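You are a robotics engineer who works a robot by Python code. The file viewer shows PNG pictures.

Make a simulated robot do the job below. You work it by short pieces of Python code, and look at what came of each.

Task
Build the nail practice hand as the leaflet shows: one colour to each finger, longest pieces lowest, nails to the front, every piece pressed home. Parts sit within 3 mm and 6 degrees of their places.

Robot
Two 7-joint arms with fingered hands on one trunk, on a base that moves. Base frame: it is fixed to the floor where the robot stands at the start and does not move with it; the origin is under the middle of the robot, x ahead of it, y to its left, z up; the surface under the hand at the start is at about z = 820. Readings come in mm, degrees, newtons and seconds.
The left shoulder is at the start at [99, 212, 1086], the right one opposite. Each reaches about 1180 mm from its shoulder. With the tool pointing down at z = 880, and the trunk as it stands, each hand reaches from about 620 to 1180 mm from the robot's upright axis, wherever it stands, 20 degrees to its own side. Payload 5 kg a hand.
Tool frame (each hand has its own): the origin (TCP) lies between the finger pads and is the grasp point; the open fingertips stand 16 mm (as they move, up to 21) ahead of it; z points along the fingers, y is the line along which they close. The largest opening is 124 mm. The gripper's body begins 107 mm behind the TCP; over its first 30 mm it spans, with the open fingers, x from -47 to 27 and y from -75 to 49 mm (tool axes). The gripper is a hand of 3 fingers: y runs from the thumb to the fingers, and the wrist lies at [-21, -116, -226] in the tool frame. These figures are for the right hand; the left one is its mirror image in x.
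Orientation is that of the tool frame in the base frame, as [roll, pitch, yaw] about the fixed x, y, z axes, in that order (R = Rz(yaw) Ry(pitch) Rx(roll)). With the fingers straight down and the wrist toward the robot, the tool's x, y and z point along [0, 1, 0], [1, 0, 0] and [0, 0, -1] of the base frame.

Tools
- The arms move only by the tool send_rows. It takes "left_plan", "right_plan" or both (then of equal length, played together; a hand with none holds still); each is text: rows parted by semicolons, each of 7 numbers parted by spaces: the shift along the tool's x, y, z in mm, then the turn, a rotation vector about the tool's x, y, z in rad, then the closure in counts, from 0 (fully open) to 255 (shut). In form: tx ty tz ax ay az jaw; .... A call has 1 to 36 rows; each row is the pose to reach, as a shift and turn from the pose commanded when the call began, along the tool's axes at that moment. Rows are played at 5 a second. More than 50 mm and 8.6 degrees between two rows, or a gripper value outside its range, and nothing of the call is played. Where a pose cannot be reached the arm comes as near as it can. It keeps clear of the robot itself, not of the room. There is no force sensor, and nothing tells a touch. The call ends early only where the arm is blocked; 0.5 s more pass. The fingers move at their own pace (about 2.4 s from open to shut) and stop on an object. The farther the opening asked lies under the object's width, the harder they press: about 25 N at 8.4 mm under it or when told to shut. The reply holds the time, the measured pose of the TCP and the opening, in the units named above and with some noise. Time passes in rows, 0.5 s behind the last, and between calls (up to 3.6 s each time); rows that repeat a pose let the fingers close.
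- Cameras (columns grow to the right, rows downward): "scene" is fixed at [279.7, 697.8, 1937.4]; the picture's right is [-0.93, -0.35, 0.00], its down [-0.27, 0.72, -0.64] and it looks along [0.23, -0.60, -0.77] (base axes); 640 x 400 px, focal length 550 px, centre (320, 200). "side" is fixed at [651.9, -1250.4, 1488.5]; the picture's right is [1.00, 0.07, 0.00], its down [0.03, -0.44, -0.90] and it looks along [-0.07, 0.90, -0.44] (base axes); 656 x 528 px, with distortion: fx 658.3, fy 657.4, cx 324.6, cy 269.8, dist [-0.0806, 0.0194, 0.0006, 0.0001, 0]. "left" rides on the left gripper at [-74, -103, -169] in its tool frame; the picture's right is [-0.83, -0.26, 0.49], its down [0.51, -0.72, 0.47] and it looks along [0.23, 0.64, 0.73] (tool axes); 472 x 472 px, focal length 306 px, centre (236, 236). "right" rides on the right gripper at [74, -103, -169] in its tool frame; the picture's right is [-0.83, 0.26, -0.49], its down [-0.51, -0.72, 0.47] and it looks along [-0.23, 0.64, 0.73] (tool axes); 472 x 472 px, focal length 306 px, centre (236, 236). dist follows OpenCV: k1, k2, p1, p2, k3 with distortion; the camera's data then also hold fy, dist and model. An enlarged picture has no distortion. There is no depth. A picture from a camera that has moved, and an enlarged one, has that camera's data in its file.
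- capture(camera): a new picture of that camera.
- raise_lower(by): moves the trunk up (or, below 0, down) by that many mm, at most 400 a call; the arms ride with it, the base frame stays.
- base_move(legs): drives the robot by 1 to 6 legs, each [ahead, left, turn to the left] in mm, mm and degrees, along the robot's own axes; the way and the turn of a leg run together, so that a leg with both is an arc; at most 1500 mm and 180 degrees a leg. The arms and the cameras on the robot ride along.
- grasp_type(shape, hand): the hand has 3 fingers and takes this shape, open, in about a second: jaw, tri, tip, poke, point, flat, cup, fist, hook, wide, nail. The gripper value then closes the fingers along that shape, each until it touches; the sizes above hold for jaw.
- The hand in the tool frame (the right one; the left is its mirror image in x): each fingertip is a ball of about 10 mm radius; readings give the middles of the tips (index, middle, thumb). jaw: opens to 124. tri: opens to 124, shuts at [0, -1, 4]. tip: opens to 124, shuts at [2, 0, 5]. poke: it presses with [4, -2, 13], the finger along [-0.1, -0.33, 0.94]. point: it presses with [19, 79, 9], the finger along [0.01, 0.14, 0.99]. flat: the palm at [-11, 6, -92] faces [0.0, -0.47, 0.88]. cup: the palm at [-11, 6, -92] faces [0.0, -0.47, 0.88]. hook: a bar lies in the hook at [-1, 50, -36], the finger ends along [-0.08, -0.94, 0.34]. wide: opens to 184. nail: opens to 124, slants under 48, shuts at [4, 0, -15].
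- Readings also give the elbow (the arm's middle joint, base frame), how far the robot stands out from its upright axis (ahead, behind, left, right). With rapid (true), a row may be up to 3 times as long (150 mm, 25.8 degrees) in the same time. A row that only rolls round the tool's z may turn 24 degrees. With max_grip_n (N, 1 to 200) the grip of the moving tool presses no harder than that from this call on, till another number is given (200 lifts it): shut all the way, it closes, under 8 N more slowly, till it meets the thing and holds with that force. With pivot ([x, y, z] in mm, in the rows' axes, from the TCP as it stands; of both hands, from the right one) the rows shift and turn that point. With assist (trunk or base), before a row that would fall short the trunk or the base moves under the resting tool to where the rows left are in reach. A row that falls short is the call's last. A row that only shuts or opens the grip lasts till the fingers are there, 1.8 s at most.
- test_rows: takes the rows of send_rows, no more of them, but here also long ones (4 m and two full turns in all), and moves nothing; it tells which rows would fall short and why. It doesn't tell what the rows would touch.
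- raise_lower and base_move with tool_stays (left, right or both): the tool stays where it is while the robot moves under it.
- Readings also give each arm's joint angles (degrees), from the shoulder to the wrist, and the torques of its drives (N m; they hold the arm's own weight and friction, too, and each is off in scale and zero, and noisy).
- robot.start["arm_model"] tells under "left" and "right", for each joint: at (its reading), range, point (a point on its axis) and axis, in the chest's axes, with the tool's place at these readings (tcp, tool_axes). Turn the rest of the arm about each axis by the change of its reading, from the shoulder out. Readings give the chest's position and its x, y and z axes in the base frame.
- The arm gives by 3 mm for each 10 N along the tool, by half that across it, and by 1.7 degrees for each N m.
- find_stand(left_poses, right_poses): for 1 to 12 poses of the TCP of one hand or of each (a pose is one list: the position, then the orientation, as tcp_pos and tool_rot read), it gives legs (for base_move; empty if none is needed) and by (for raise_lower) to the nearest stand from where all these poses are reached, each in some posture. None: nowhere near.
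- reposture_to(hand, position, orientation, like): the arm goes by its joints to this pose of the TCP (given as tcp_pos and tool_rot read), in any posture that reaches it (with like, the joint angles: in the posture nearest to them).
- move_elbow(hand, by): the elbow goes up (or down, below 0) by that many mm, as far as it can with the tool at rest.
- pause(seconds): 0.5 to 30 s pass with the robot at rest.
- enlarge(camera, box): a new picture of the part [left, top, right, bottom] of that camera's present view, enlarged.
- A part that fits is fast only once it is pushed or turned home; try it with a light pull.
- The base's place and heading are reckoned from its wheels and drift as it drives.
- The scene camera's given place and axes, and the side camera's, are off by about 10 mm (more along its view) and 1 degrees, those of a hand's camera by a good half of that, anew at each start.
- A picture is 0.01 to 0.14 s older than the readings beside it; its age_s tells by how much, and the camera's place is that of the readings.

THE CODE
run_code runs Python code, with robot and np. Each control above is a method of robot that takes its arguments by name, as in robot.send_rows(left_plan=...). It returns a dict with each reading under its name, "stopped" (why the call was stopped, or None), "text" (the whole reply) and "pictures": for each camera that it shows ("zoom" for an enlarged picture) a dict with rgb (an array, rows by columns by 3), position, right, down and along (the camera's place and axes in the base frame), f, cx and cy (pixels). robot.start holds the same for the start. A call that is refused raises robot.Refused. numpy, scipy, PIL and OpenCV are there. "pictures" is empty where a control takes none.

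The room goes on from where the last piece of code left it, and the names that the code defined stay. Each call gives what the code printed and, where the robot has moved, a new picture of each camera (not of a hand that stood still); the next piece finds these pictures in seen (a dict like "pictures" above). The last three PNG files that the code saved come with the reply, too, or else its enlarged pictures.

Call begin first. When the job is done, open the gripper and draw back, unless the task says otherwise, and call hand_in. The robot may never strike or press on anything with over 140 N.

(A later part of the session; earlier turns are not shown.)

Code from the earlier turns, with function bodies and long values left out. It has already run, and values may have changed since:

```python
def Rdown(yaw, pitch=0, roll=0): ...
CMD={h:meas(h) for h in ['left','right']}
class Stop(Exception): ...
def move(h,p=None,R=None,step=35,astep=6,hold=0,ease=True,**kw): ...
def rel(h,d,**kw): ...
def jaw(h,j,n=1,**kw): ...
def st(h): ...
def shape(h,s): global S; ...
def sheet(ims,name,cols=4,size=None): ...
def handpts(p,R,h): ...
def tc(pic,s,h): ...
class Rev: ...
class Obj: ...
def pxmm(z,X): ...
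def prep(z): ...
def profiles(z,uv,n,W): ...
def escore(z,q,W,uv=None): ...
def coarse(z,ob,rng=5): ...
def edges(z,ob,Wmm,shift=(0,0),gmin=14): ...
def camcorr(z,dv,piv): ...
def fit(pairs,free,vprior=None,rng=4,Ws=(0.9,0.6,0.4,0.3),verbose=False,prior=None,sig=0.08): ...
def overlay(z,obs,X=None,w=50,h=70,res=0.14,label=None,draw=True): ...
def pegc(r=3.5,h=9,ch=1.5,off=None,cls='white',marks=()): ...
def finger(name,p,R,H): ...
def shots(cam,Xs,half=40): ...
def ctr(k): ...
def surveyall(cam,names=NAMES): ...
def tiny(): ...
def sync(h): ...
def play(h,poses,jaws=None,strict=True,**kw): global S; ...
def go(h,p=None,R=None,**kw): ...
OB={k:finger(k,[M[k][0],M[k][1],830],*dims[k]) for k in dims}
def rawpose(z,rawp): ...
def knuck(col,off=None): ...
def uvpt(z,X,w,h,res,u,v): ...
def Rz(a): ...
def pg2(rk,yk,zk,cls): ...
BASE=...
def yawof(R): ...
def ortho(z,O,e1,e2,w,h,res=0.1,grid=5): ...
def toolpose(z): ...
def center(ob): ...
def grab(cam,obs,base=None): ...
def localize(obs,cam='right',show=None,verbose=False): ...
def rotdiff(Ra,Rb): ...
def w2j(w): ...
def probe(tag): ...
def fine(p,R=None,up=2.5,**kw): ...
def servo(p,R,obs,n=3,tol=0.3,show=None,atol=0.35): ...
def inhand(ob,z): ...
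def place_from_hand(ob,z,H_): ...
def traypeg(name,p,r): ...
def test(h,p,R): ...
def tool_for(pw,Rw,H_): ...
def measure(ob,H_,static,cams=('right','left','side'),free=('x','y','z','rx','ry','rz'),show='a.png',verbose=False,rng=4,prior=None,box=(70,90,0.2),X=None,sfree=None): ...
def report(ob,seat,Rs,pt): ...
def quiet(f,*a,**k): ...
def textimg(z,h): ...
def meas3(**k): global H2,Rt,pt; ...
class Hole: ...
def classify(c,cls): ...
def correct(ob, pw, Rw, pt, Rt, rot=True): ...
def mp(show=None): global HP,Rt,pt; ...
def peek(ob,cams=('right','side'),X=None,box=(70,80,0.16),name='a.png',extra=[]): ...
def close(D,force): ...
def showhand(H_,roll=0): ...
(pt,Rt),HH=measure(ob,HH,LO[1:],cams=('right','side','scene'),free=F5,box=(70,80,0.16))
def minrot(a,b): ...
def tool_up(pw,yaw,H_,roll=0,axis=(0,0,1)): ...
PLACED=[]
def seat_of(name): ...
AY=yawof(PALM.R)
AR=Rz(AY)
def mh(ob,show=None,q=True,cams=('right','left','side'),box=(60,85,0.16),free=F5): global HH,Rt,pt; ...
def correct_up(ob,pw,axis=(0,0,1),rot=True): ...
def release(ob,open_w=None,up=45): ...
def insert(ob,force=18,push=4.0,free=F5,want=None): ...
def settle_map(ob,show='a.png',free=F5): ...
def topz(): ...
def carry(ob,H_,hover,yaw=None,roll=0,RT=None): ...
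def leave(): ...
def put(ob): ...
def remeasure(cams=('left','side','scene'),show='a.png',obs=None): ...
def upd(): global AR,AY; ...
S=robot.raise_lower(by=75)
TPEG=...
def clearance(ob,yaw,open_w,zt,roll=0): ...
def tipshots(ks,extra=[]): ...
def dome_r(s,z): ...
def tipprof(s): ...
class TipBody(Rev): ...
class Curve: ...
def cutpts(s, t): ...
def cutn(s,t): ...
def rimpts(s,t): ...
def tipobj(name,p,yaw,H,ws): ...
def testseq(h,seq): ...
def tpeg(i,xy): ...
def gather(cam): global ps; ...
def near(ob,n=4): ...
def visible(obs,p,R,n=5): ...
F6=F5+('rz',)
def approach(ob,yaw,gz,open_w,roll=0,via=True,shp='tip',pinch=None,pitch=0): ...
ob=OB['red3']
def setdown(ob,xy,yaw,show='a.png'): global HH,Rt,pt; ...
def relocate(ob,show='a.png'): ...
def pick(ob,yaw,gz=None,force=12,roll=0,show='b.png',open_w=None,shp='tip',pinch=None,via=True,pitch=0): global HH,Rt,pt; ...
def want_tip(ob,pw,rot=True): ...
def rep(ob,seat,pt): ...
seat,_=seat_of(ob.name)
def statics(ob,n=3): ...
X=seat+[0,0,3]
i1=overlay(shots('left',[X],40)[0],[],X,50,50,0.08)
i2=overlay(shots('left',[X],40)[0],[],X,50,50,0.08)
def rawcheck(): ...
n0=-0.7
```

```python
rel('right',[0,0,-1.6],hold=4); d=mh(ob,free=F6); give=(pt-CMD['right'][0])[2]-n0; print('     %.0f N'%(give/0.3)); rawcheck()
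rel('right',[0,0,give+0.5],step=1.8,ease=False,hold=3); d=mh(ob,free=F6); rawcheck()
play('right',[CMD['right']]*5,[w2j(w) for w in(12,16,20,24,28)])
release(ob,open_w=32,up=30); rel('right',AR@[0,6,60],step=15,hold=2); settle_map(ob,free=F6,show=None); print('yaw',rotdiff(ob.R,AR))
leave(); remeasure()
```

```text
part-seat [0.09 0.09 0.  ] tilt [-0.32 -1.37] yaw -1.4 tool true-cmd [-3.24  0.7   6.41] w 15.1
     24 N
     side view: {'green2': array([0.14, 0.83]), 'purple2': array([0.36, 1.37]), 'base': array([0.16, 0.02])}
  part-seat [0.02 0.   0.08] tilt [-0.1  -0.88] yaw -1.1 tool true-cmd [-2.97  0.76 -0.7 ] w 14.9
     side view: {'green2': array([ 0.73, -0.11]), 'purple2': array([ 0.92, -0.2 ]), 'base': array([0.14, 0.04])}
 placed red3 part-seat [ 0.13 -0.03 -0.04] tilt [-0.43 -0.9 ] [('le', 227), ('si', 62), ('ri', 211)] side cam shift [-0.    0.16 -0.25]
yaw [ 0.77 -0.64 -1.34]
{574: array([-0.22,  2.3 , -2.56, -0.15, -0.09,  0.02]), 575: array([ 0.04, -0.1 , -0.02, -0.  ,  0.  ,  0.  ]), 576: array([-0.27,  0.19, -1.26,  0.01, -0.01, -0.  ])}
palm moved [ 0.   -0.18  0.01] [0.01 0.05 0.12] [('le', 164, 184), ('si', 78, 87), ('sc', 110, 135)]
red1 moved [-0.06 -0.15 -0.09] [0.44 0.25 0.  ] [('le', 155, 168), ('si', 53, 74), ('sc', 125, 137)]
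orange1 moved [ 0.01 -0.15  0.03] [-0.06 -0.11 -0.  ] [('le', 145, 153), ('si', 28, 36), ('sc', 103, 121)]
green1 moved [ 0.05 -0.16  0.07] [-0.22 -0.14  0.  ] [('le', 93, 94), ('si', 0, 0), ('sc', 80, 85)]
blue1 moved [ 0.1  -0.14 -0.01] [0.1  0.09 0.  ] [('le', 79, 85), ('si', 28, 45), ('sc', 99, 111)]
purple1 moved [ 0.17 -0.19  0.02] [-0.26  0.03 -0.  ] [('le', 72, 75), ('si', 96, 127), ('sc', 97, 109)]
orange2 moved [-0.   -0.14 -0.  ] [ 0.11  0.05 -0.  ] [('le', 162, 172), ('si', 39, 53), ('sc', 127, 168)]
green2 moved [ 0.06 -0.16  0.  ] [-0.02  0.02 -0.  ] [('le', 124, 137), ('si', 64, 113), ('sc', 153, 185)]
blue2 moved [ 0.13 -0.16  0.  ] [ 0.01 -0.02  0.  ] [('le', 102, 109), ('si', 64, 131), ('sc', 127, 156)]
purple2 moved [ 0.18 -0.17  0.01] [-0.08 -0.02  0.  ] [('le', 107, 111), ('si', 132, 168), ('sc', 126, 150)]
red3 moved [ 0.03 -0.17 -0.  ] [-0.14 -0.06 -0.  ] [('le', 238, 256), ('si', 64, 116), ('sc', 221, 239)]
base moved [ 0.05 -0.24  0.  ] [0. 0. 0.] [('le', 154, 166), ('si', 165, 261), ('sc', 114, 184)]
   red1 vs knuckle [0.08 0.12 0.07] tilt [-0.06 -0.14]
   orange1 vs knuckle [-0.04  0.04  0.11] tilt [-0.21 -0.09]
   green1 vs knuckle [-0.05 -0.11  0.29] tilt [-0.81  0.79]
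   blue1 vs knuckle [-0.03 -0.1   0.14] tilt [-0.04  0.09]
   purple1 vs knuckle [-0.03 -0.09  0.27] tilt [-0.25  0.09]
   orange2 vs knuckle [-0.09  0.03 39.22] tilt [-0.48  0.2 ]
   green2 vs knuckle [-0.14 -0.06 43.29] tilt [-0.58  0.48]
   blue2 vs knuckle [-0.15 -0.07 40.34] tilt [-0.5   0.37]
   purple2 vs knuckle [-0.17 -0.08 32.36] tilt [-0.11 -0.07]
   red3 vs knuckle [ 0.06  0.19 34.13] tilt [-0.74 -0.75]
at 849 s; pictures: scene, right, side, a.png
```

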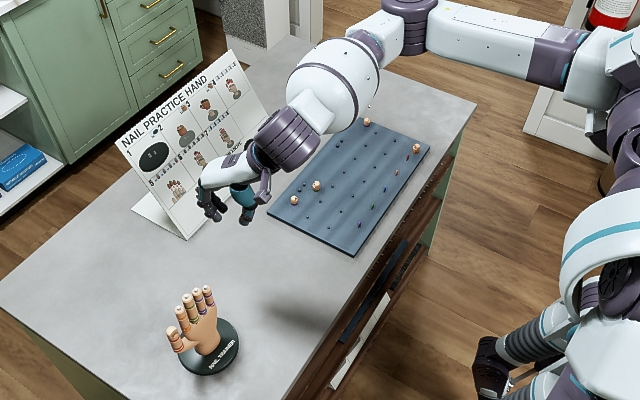

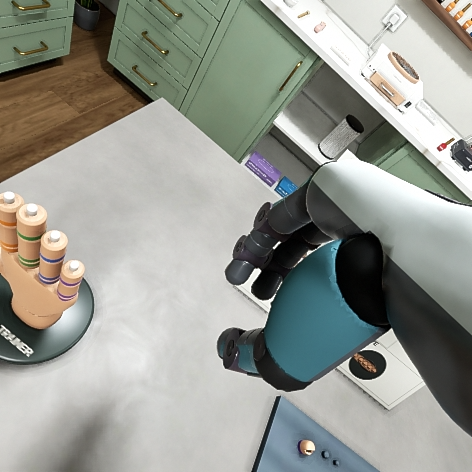

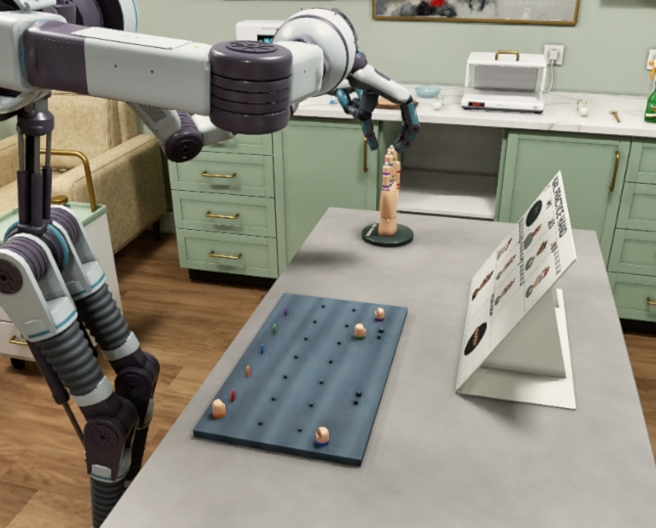

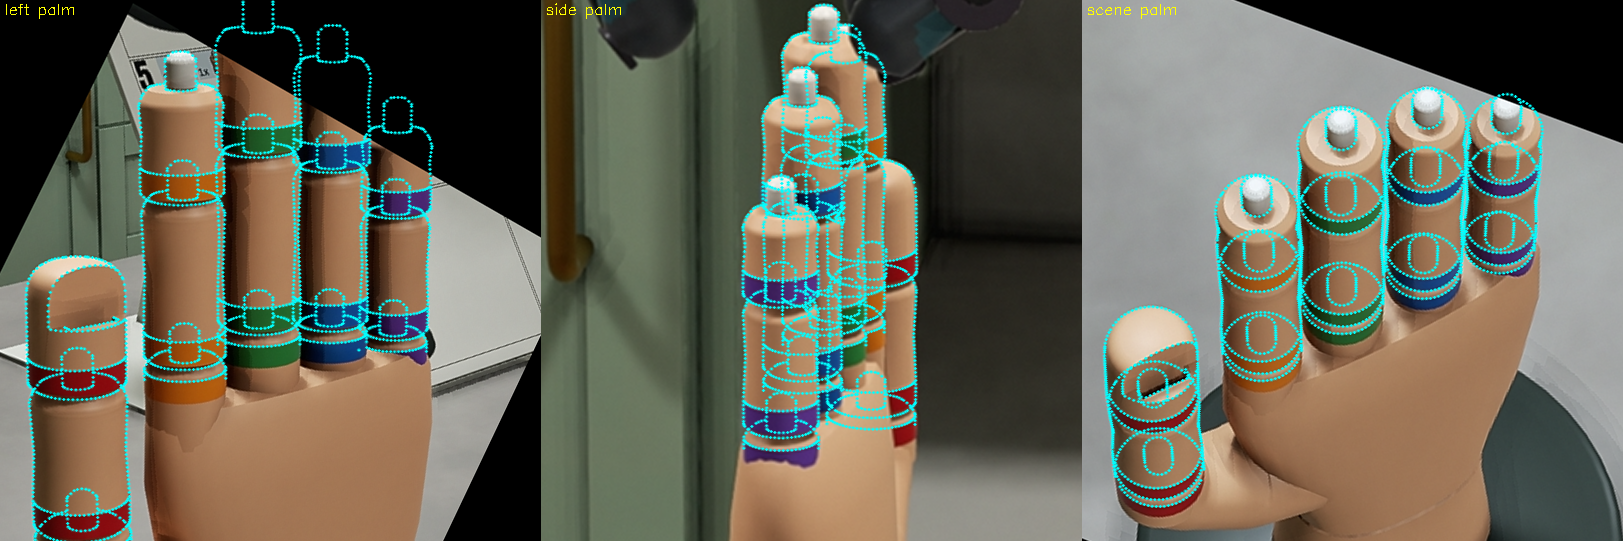

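```python
upd(); go('right',[620,-100,1060],Rdown(30)); shape('right','tip')
go('right',[560,-400,1000],Rdown(80))
ob=OB['orange3']; y=yawof(ob.R)%360-90
print(testseq('right',[([540,ob.p[1],950],Rdown(y)),([ob.p[0],ob.p[1],900],Rdown(y)),([ob.p[0],ob.p[1],852],Rdown(y))])[:200])
pick(ob,y,gz=14.5,pitch=-2); st('right')
go('right',[480,-450,935],Rdown(100),step=20); go('right',[600,-370,935],Rdown(30),step=20)
setdown(ob,[640,-340],-25)
```

```text
every row is in reach
right fingertips at the last pose, as now bent (base frame): [[379.0, -406.0, 849.0], [436.0, -457.0, 908.0], [468.0, -518.0, 850.0]]
 servo err [-1.91  0.15 -0.95] [-0.06  0.16 -0.07]
 servo err [ 0.11 -0.32 -0.56] [ 0.12 -0.3  -0.04]
 servo err [0.38 0.88 0.11] [ 0.15 -0.31 -0.1 ]
 servo err [-0.16 -0.57  0.04] [ 0.14 -0.36 -0.09]
 closed w 15.9 [[1.8, 16.2, 5.2], [-13.7, -2.1, -71.4], [2.3, -17.7, 2.8]]
  in hand: bottom [ 1.85 -0.02 19.01] axis [ 0.02  0.03 -1.  ] tilt deg (x,y) [1.19 1.78] at pinch height [2.15 0.43 4.5 ] grip height 14.5
 w 16.2 turned [ 0.77 -0.53 -2.96]
right at [ 422.9 -462.2  894.5] [177.9, -0.4, -141.5] err [-0.43 -0.79  0.02] [-0.09  0.23  0.12] w 16.2 tips [[3.3, 15.9, 5.4], [-13.7, -2.1, -71.4], [2.3, -17.7, 2.8]] q [75.7, 78.1, -91.6, 99.4, 118.1, -80.0, -116.6] chest [-0.4, 0.4, 1367.0]
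  over [-1.56  0.02  8.74] tilt [ 0.46 -0.88] true-cmd [-1.71 -0.19  0.68]
  over [0.98 0.11 3.72] tilt [0.21 0.02] true-cmd [-0.65 -0.11  1.36]
  over [ 1.18 -0.08  0.03] tilt [ 0.08 -0.14] true-cmd [-0.49 -0.26  1.41]
 stands at [ 640.92 -340.09  835.15] yaw 59.6 moved [-0.26 -0.    0.  ] [('ri', 154, 158), ('si', 234, 249)]
at 894 s; pictures: scene, right, side, b.png, a.png
```

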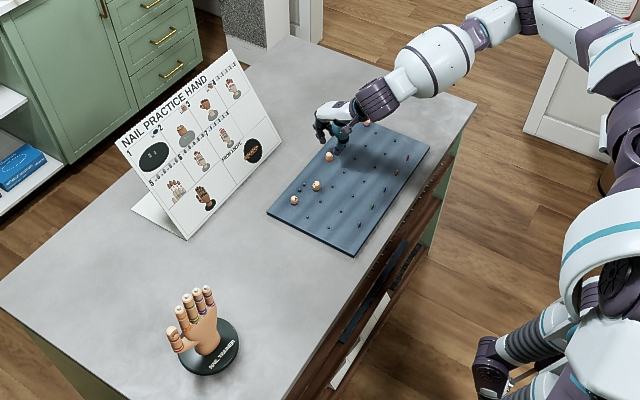

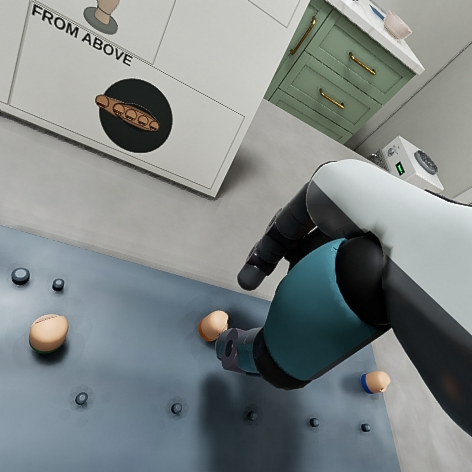

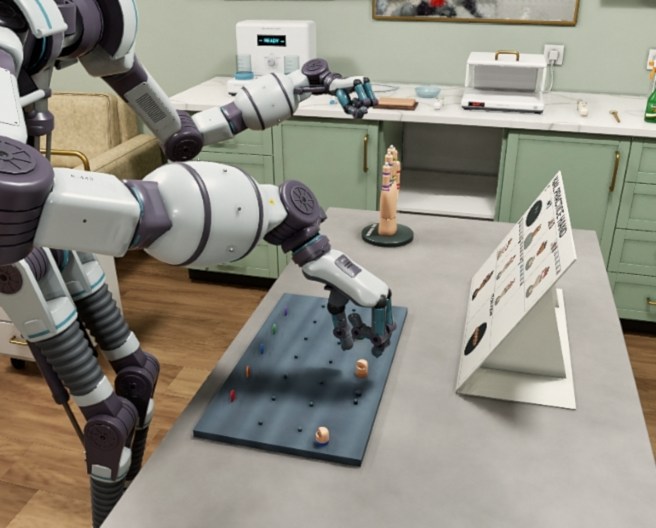

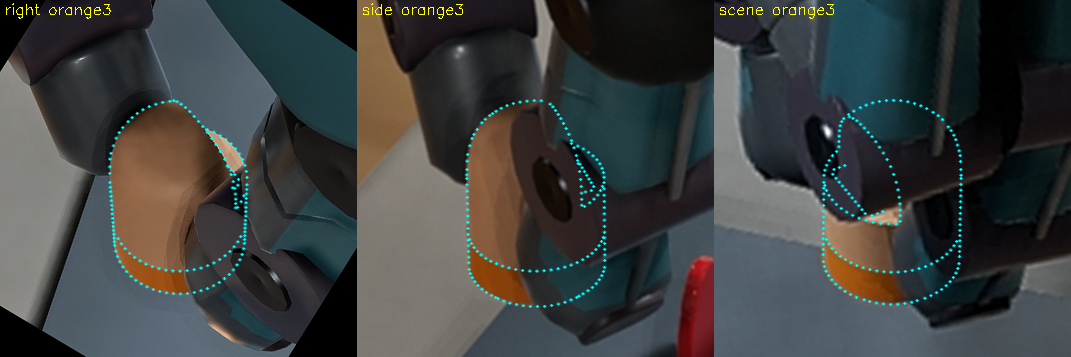

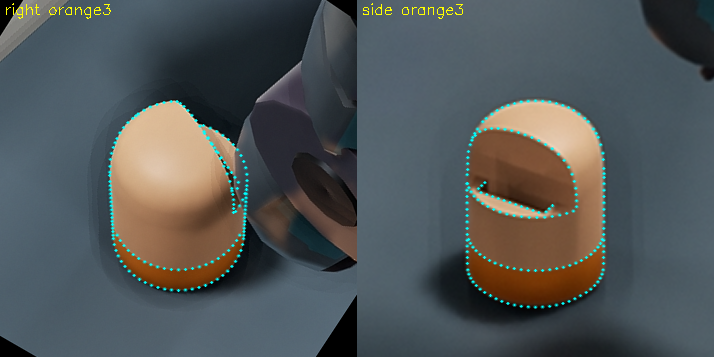

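```python
def align_tip(ob):
    seat,ax=seat_of(ob.name)
    d=mh(ob,free=F6,q=False); showhand(HH)
    if np.abs(d[:2]).max()>6: raise Stop('far off')
    move('right',*want_tip(ob,seat+[0,0,14]),step=3,astep=1.5,hold=3); d=mh(ob,free=F6)
    for i in range(5):
        tilt=np.degrees(np.linalg.norm((ob.R@[0,0,1])[:2]))
        pc,Rc_=want_tip(ob,seat+[0,0,10.3],rot=tilt>0.7)
        (move('right',pc,Rc_,step=4,hold=3) if i==0 else fine(pc,Rc_)); d=mh(ob,free=F6,show='b.png')
        if np.linalg.norm(d[:2])<0.65 and np.degrees(np.linalg.norm((ob.R@[0,0,1])[:2]))<1.1 and abs(rotdiff(ob.R,AR)[2])<1.2: break
    else: raise Stop('not aligned')
def press_tip(ob,force=22,maxgive=8):
    global n0
    seat,ax=seat_of(ob.name); n0=(pt-CMD['right'][0])[2]; h0=HH[0][2]
    e=ob.p-seat; rel('right',[-0.7*e[0],-0.7*e[1],5.5-e[2]],step=1.6,ease=False,hold=2); d=mh(ob,free=F6,show='b.png')
    if d[2]>8: raise Stop('does not go on')
    for i in range(12):
        give=(pt-CMD['right'][0])[2]-n0; print('      %.0f N slip %.1f'%(give/0.3,h0-HH[0][2]))
        if d[2]<0.35 and give>3.3: break
        if give>maxgive or h0-HH[0][2]>5 or abs(rotdiff(ob.R,AR)[2])>4.5 or np.degrees(np.linalg.norm((ob.R@[0,0,1])[:2]))>4.5: raise Stop('check')
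        rel('right',[0,0,-(2.4 if d[2]>2 or give<2 else 1.6)],step=1.6,ease=False,hold=3,max_grip_n=force); d=mh(ob,free=F6,show='b.png')
    rel('right',[0,0,-1.5],hold=3); d=mh(ob,free=F6); give=(pt-CMD['right'][0])[2]-n0; print('      %.0f N slip %.1f'%(give/0.3,h0-HH[0][2]))
    rel('right',[0,0,give+1.6],step=1.8,ease=False,hold=3); d=mh(ob,free=F6)
    pull=n0-(pt-CMD['right'][0])[2]
    if pull<0.6: rel('right',[0,0,1.3],hold=3); d=mh(ob,free=F6); pull=n0-(pt-CMD['right'][0])[2]
    print('  pulled about %.1f N, part rose to %.2f'%(pull/0.3,d[2]))
    if d[2]>0.7: raise Stop('came up')
    rel('right',[0,0,-1.4],hold=1)
rel('right',[0,0,25]); pick(ob,yawof(ob.R)+2,gz=14.0,pitch=-2.5,via=False,show='c.png')
quiet(remeasure,show=None); upd(); print(AY,BASE.p)
seat,_=seat_of(ob.name); carry(ob,HH,20,RT=tool_for(seat+AR@[1.5,0,20],AR,HH)); align_tip(ob)
```

```text
servo err [ 0.38 -0.16 -1.21] [-0.04  0.12  0.02]
 servo err [-0.2   0.33 -0.46] [-0.04  0.16  0.04]
 servo err [ 0.13 -0.59 -0.22] [-0.04  0.14  0.04]
 servo err [-0.26  0.45  0.  ] [-0.05  0.16  0.04]
 closed w 19.7 [[3.6, 16.2, 4.3], [-13.3, -3.4, -70.7], [0.5, -17.9, 3.6]]
  in hand: bottom [ 2.46 -0.37 18.19] axis [-0.    0.06 -1.  ] tilt deg (x,y) [-0.09  3.53] at pinch height [2.44 0.47 4.5 ] grip height 13.7
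 w 19.7 turned [-0.85  0.41 -1.61]
-14.766185666017966 [692.61 273.7  835.72]
  n ri:palm 89/106 ri:base 170/193 ri:orange2 112/115 ri:green2 0/0 ri:orange1 114/116 ri:orange3 112/114 le:orange3 83/105 le:palm 162/180 le:base 151/166 le:orange2 144/162 le:green2 119/123 le:orange1 147/153 si:orange3 94/138 si:palm 77/90 si:base 182/261 si:orange2 61/69 si:green2 90/124 si:orange1 29/37
  sd [0.08 0.09 0.04 0.26 0.24 0.39]
  part-seat [-0.08 -0.69 17.93] tilt [-0.9   0.59] yaw -2.6 tool true-cmd [-1.79 -0.02 -0.91] w 14.5
  in hand: bottom [ 2.3  -0.28 19.32] axis [ 0.01  0.05 -1.  ] tilt deg (x,y) [0.38 2.83] at pinch height [2.4  0.45 4.5 ] grip height 14.8
  part-seat [ 0.18 -0.11 13.79] tilt [ 0.32 -0.48] yaw 2.4 tool true-cmd [-1.54  0.23 -1.24] w 14.5
  part-seat [ 0.31 -0.06 11.05] tilt [-0.09  0.3 ] yaw 0.5 tool true-cmd [-1.29  0.22 -0.38] w 14.5
at 923 s; pictures: scene, right, side, c.png, b.png
```

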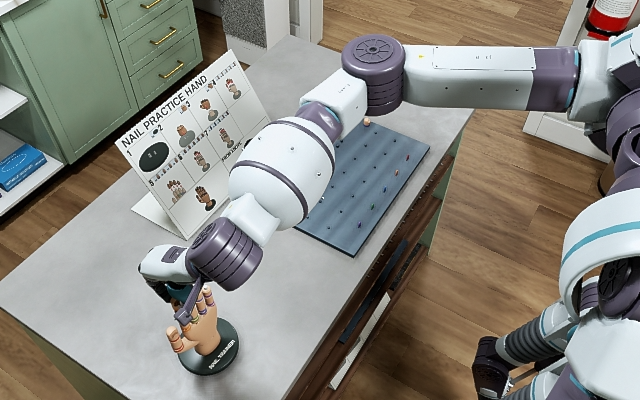

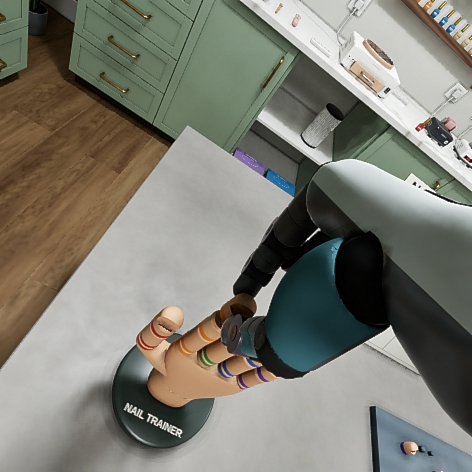

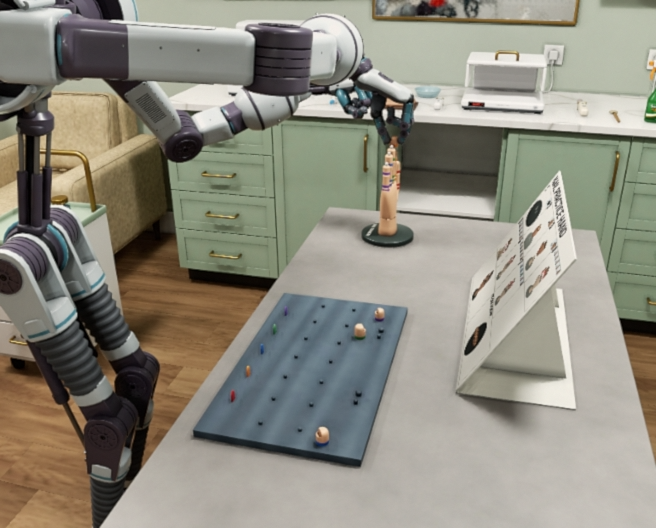

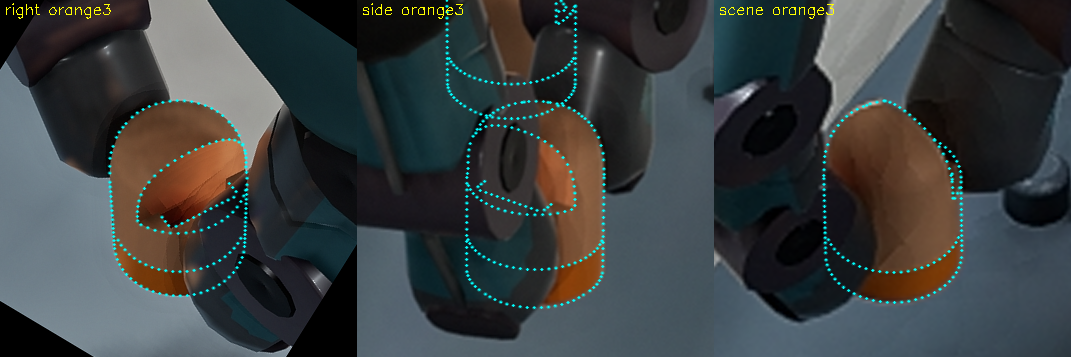

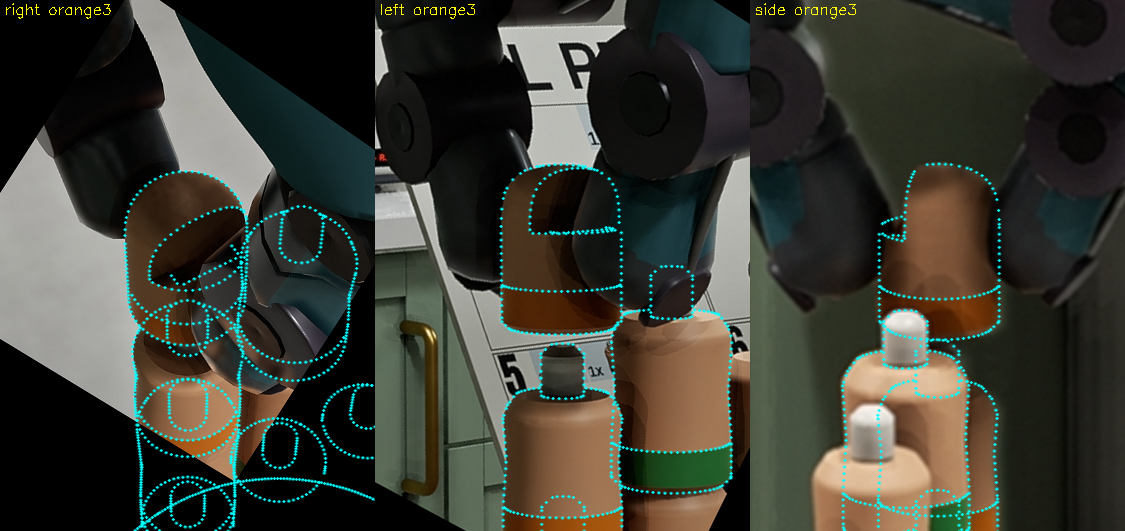

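```python
press_tip(ob)
def finish_tip(ob):
    D=2*ob.sh['R']; play('right',[CMD['right']]*4,[w2j(w) for w in(D-6,D-2,D+2,D+6)])
    release(ob); rel('right',[0,0,30],hold=2); settle_map(ob,free=F6); print('rot',rotdiff(ob.R,AR))
finish_tip(ob)
```

```text
part-seat [-0.18 -0.08  6.69] tilt [0.43 0.73] yaw 0.6 tool true-cmd [-1.32  0.18  0.32] w 15.0
      2 N slip 0.5
  part-seat [-0.21  0.1   5.96] tilt [0.81 0.07] yaw -0.7 tool true-cmd [-1.54 -0.03  1.37] w 15.6
      6 N slip 1.1
  part-seat [-0.02  0.05  4.9 ] tilt [ 1.23 -0.39] yaw -0.6 tool true-cmd [-1.31 -0.29  2.53] w 15.6
      10 N slip 1.3
  part-seat [-0.13  0.02  4.23] tilt [ 1.18 -0.67] yaw -0.8 tool true-cmd [-1.59 -0.29  4.2 ] w 15.7
      15 N slip 1.3
  part-seat [-0.28  0.06  0.62] tilt [ 1.07 -0.37] yaw -1.0 tool true-cmd [-1.7  -0.15  3.07] w 15.7
      12 N slip 1.3
  part-seat [-0.13 -0.01 -0.01] tilt [ 0.71 -0.21] yaw -1.3 tool true-cmd [-1.65 -0.15  4.1 ] w 15.7
      15 N slip 1.2
  part-seat [-0.1  -0.08 -0.02] tilt [ 0.91 -0.29] yaw -1.2 tool true-cmd [-1.58 -0.32  5.25] w 15.7
      19 N slip 1.5
  part-seat [-0.17 -0.07  0.  ] tilt [0.87 0.32] yaw -1.1 tool true-cmd [-1.45 -0.13 -0.95] w 15.5
  part-seat [ 0.05 -0.13 -0.05] tilt [ 0.47 -0.02] yaw -0.9 tool true-cmd [-1.69 -0.02 -1.71] w 15.1
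  pulled about 4.4 N, part rose to -0.05
 placed orange3 part-seat [ 0.06 -0.16  0.03] tilt [-0.17  0.11] [('le', 167), ('si', 96), ('ri', 182)] side cam shift [-0.03  0.84 -0.66]
rot [-0.14 -0.14 -1.22]
at 940 s; pictures: scene, right, side, b.png, a.png
```

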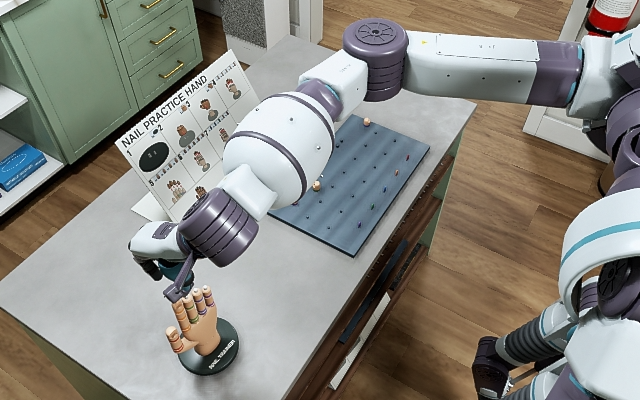

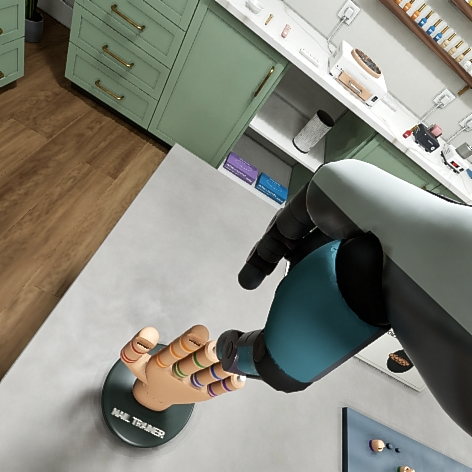

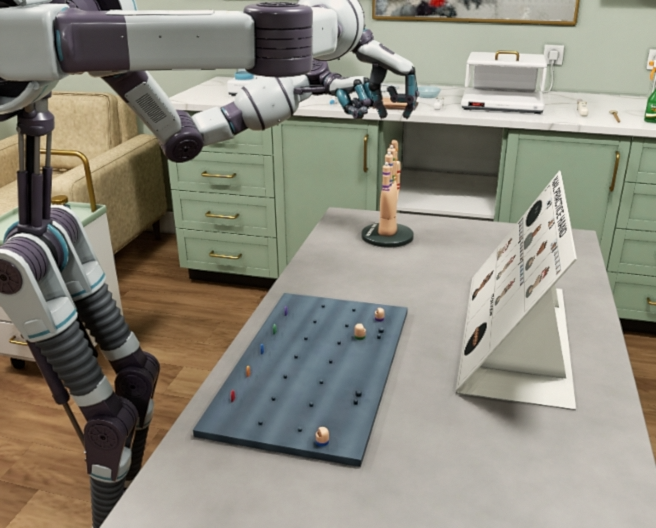

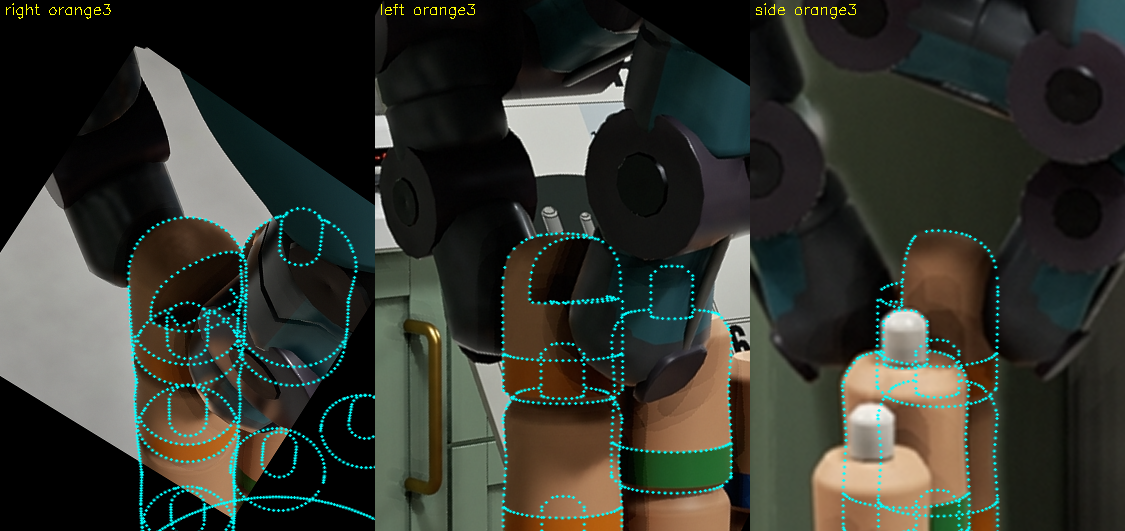

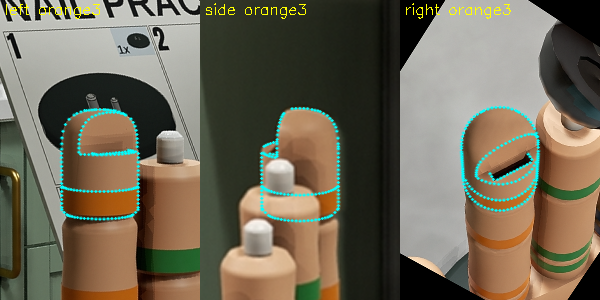

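```python
import inspect
leave()
ob=OB['green3']; print(ob.p, yawof(ob.R), ob.sh)
for w in (27,29,31,33):
    print(w,[ (y,clearance(ob,y,w,835.15+14.5+4.5)) for y in (105,111.8,118)])
print(TPEG)
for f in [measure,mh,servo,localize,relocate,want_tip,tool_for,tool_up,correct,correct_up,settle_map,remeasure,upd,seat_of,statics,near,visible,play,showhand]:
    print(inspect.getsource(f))
```

```text
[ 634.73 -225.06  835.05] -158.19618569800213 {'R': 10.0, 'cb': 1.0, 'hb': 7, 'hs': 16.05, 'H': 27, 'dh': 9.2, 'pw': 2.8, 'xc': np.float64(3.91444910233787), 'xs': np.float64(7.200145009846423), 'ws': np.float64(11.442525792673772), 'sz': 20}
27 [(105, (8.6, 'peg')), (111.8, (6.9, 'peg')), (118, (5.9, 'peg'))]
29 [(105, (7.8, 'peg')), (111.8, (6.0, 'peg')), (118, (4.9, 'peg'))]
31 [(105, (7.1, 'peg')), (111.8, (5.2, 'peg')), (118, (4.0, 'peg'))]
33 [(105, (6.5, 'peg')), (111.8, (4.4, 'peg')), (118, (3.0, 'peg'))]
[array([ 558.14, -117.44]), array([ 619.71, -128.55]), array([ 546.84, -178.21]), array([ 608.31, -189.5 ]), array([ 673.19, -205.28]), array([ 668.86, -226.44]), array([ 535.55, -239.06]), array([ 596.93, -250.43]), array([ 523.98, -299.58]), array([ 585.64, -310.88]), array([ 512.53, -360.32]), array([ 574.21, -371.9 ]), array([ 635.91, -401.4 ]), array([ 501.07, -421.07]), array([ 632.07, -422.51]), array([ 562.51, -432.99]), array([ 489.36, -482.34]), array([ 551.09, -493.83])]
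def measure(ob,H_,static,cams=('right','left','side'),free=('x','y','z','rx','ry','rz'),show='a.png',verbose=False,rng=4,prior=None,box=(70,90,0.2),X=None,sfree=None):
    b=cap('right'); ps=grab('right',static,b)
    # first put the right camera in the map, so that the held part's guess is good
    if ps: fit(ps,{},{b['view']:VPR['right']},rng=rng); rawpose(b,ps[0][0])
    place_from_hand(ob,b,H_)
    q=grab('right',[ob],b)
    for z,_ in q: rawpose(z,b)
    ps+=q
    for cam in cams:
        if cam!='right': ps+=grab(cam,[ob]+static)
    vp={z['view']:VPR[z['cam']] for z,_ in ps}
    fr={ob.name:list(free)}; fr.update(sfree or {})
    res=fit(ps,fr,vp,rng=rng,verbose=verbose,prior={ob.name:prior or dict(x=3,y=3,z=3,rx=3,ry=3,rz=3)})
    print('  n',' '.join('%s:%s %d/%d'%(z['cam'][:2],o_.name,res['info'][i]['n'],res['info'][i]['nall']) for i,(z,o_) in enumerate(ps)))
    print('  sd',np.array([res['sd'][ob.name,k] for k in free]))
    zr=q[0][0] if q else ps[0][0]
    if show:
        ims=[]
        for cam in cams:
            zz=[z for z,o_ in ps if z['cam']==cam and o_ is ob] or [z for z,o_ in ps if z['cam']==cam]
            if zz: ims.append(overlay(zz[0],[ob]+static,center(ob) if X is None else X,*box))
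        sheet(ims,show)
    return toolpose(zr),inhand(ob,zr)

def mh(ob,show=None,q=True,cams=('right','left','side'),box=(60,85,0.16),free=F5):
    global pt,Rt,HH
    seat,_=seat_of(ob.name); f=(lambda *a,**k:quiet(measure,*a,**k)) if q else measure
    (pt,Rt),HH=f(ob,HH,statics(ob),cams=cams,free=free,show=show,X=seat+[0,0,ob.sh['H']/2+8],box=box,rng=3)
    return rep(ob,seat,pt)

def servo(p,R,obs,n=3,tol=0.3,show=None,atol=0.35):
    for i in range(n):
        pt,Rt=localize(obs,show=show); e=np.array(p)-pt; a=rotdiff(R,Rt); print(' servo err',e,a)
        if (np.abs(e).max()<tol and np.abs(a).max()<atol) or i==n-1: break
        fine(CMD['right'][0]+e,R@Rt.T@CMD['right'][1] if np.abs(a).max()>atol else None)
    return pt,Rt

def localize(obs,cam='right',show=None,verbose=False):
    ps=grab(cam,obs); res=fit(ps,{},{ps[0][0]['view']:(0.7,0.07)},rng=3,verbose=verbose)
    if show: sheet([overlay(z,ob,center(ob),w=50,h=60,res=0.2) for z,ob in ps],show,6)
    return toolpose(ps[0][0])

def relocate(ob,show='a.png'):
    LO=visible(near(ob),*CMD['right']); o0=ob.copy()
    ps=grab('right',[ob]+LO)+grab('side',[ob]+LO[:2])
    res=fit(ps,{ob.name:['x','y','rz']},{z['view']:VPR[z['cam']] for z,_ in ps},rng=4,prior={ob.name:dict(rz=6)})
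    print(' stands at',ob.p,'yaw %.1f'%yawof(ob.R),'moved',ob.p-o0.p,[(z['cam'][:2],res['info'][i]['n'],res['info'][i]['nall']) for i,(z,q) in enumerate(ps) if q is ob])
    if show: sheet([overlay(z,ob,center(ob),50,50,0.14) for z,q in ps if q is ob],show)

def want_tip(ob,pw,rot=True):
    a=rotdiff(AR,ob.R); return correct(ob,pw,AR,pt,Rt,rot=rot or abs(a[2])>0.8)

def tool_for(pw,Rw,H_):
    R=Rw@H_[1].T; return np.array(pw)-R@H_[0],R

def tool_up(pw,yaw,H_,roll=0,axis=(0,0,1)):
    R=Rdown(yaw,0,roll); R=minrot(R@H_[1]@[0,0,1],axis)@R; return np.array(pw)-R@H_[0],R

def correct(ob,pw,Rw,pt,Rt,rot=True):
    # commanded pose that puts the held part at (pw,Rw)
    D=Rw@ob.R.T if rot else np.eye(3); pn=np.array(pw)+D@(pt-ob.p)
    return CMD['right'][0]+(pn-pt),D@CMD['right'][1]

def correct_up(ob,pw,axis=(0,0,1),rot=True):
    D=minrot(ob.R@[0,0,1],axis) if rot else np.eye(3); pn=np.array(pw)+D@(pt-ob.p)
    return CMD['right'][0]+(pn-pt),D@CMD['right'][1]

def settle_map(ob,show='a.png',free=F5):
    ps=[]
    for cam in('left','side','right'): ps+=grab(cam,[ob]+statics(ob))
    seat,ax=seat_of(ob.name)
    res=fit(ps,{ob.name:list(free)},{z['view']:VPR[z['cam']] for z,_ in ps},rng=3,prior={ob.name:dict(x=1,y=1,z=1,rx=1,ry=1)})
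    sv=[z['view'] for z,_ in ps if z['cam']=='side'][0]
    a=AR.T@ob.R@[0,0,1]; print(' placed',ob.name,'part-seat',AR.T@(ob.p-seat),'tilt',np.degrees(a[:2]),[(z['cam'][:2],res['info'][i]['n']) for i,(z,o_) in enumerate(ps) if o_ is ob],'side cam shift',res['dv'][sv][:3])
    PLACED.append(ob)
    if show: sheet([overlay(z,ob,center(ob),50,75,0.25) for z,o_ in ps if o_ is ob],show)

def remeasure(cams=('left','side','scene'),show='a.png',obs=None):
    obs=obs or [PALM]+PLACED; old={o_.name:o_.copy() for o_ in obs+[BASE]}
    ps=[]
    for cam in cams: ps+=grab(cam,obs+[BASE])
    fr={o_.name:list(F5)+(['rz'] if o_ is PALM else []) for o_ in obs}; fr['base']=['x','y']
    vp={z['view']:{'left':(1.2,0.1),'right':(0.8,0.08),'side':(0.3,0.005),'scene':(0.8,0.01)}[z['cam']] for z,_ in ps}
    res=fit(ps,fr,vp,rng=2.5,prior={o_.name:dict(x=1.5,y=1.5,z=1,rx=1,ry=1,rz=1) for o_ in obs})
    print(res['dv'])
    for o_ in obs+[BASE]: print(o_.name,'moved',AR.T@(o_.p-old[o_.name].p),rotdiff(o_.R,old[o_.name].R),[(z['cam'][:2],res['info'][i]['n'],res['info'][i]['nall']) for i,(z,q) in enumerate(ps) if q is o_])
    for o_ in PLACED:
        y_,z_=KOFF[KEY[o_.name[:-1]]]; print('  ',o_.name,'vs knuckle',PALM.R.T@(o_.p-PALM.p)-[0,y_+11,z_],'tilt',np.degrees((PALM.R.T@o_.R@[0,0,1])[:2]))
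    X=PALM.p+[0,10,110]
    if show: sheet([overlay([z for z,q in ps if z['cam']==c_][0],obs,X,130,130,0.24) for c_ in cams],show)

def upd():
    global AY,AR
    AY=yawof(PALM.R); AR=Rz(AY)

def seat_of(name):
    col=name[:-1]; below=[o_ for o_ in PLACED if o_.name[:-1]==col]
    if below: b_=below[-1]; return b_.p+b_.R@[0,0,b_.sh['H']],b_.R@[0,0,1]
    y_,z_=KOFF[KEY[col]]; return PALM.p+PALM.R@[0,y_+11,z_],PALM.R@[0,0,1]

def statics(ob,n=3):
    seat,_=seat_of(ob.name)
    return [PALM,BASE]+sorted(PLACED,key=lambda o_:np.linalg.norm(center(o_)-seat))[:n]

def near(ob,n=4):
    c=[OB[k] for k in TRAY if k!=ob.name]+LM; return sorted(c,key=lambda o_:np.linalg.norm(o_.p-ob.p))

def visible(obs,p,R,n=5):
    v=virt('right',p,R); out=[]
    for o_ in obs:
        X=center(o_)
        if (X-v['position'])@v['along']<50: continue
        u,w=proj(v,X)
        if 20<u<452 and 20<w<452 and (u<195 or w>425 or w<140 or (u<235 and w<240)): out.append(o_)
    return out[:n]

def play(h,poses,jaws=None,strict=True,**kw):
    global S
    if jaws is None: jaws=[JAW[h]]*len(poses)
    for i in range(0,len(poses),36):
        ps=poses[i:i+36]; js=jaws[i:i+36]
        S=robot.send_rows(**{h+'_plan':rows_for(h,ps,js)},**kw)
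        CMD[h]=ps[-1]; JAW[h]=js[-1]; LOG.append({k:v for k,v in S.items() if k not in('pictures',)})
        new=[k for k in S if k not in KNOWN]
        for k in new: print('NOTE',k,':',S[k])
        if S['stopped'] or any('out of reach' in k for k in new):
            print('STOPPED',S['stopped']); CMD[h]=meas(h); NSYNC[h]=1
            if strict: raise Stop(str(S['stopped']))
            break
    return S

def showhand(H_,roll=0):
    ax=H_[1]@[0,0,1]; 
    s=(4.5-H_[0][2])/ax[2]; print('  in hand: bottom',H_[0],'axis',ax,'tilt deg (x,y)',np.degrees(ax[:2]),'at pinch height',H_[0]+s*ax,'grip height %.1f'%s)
at 943 s; pictures: scene, right, side
```

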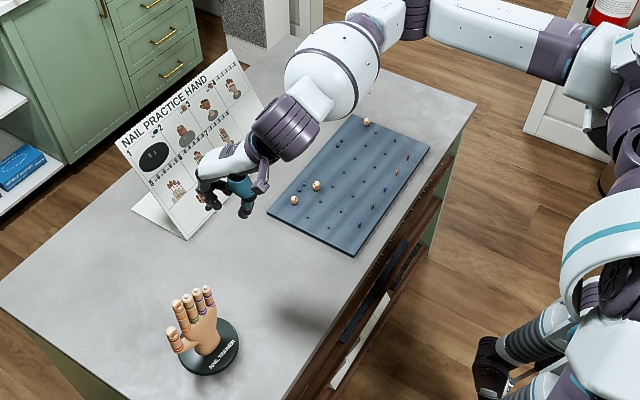

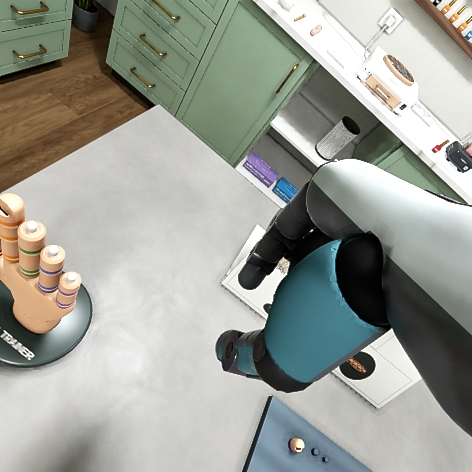

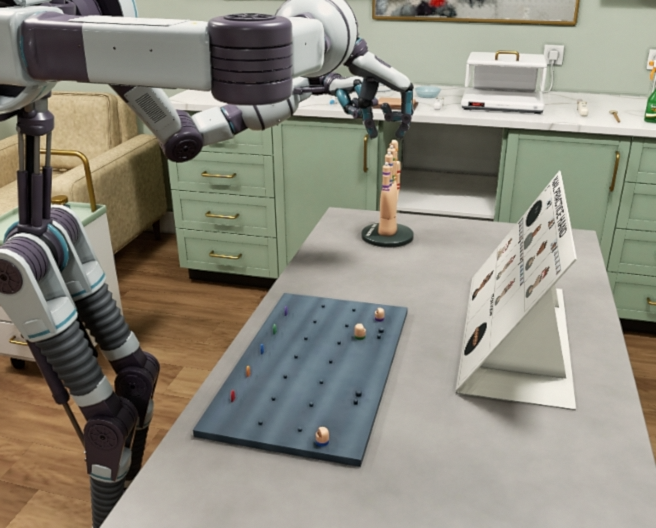

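```python
ob=OB['green3']
pick(ob, yawof(ob.R)%360-90, gz=14.5, pitch=-2, open_w=29)
```

```text
servo err [ 0.61  0.79 -0.44] [-0.1  -0.33  0.04]
 servo err [ 0.09  0.41 -0.07] [0.17 0.35 0.05]
 closed w 16.0 [[2.4, 16.8, 4.6], [-13.0, -3.4, -71.0], [-0.4, -17.7, 3.0]]
  in hand: bottom [ 0.87  0.21 19.07] axis [ 0.01  0.03 -1.  ] tilt deg (x,y) [0.69 1.89] at pinch height [1.05 0.69 4.5 ] grip height 14.6
 w 16.0 turned [ 0.16 -1.09  0.29]
at 960 s; pictures: scene, right, side, b.png
```

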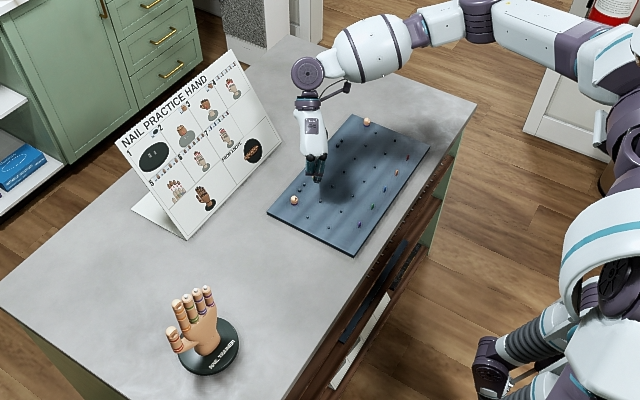

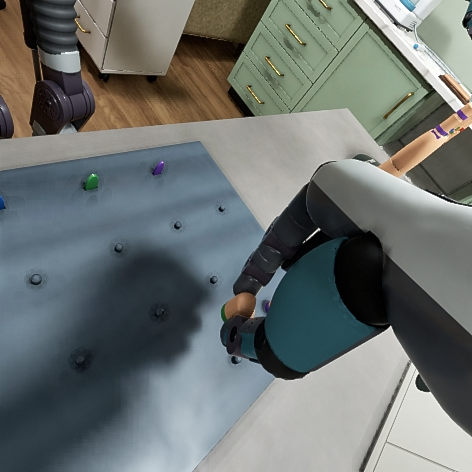

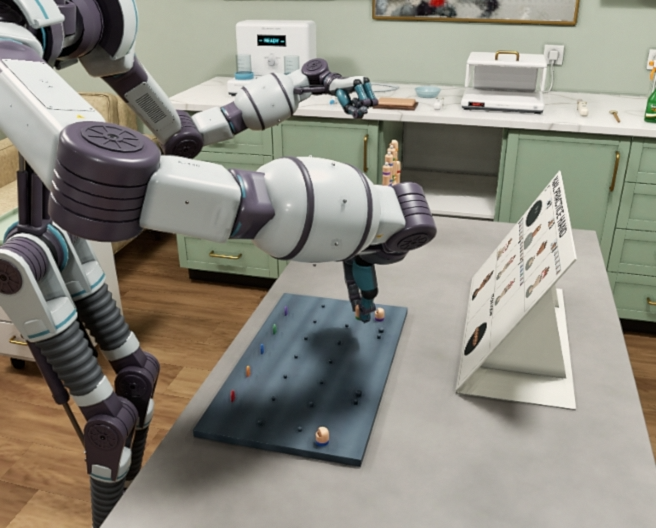

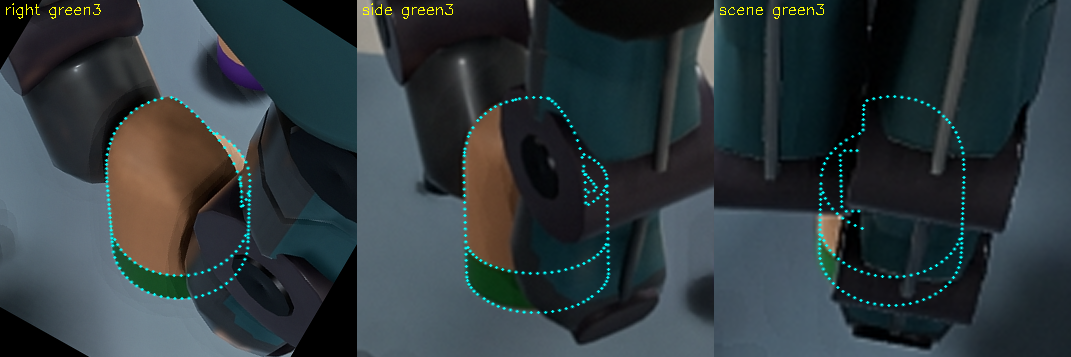

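```python
p=CMD['right'][0]; go('right',[p[0],p[1],935],step=15)
go('right',[640,-290,935],Rdown(30),step=25)
setdown(ob,[640,-340],-25)
```

```text
over [-0.75  0.51  8.96] tilt [ 0.28 -0.61] true-cmd [-0.7  -0.05  0.54]
  over [ 0.17 -0.25  2.62] tilt [ 0.26 -0.32] true-cmd [-0.49 -0.35  0.23]
  over [ 0.05 -0.27  0.07] tilt [ 0.31 -0.46] true-cmd [-0.62 -0.38  0.74]
 stands at [ 640.13 -340.54  835.15] yaw 61.2 moved [ 0.08 -0.26  0.  ] [('ri', 147, 148), ('si', 226, 244)]
at 979 s; pictures: scene, right, side, a.png
```

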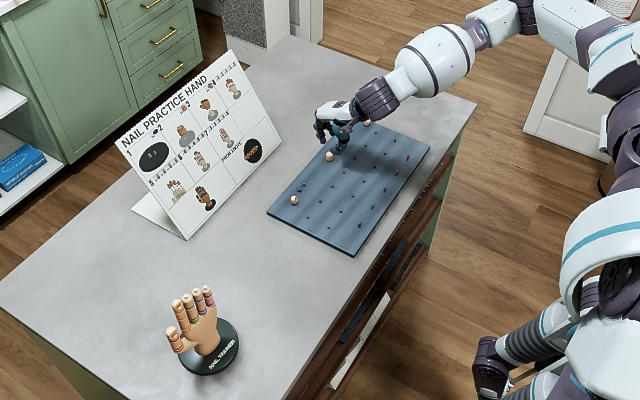

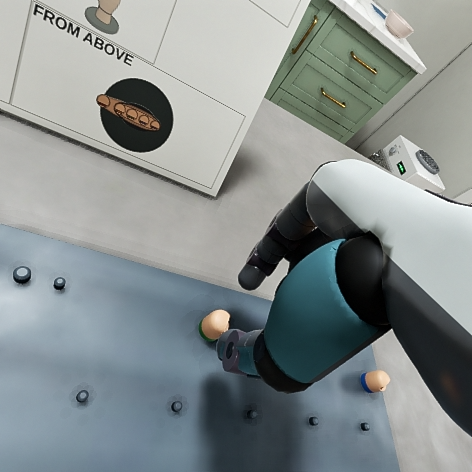

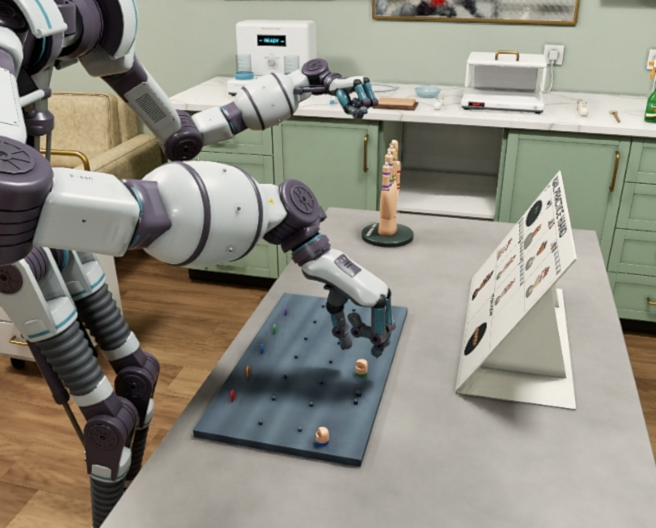

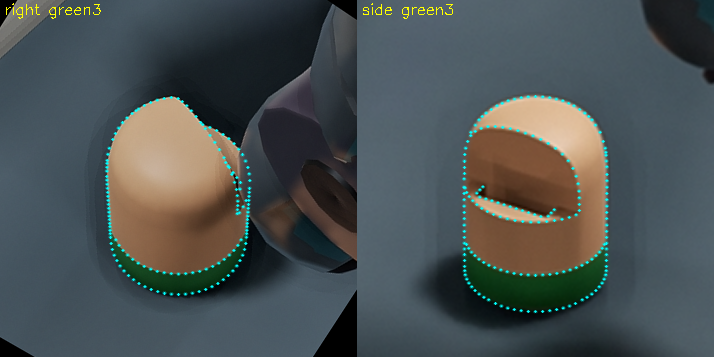

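```python
print(clearance(ob,63,34,835.15+18.5))
rel('right',[0,0,25]); pick(ob,yawof(ob.R)+2,gz=14.0,pitch=-2.5,via=False,show='c.png')
```

```text
(22.2, 'peg')
 servo err [ 0.33  0.8  -0.76] [-0.11 -0.18 -0.06]
 servo err [ 0.57  0.12 -0.35] [ 0.15  0.45 -0.02]
 servo err [-0.57 -0.37  0.67] [ 0.12  0.44 -0.05]
 servo err [-0.43 -0.3   0.31] [ 0.12  0.42 -0.05]
 closed w 19.0 [[2.3, 17.4, 4.0], [-12.9, -2.5, -70.7], [-0.1, -16.5, 3.4]]
  in hand: bottom [ 1.98  0.77 17.77] axis [-0.01  0.05 -1.  ] tilt deg (x,y) [-0.84  2.94] at pinch height [1.79 1.45 4.5 ] grip height 13.3
 w 19.0 turned [-0.25  0.47 -1.61]
at 997 s; pictures: scene, right, side, c.png
```

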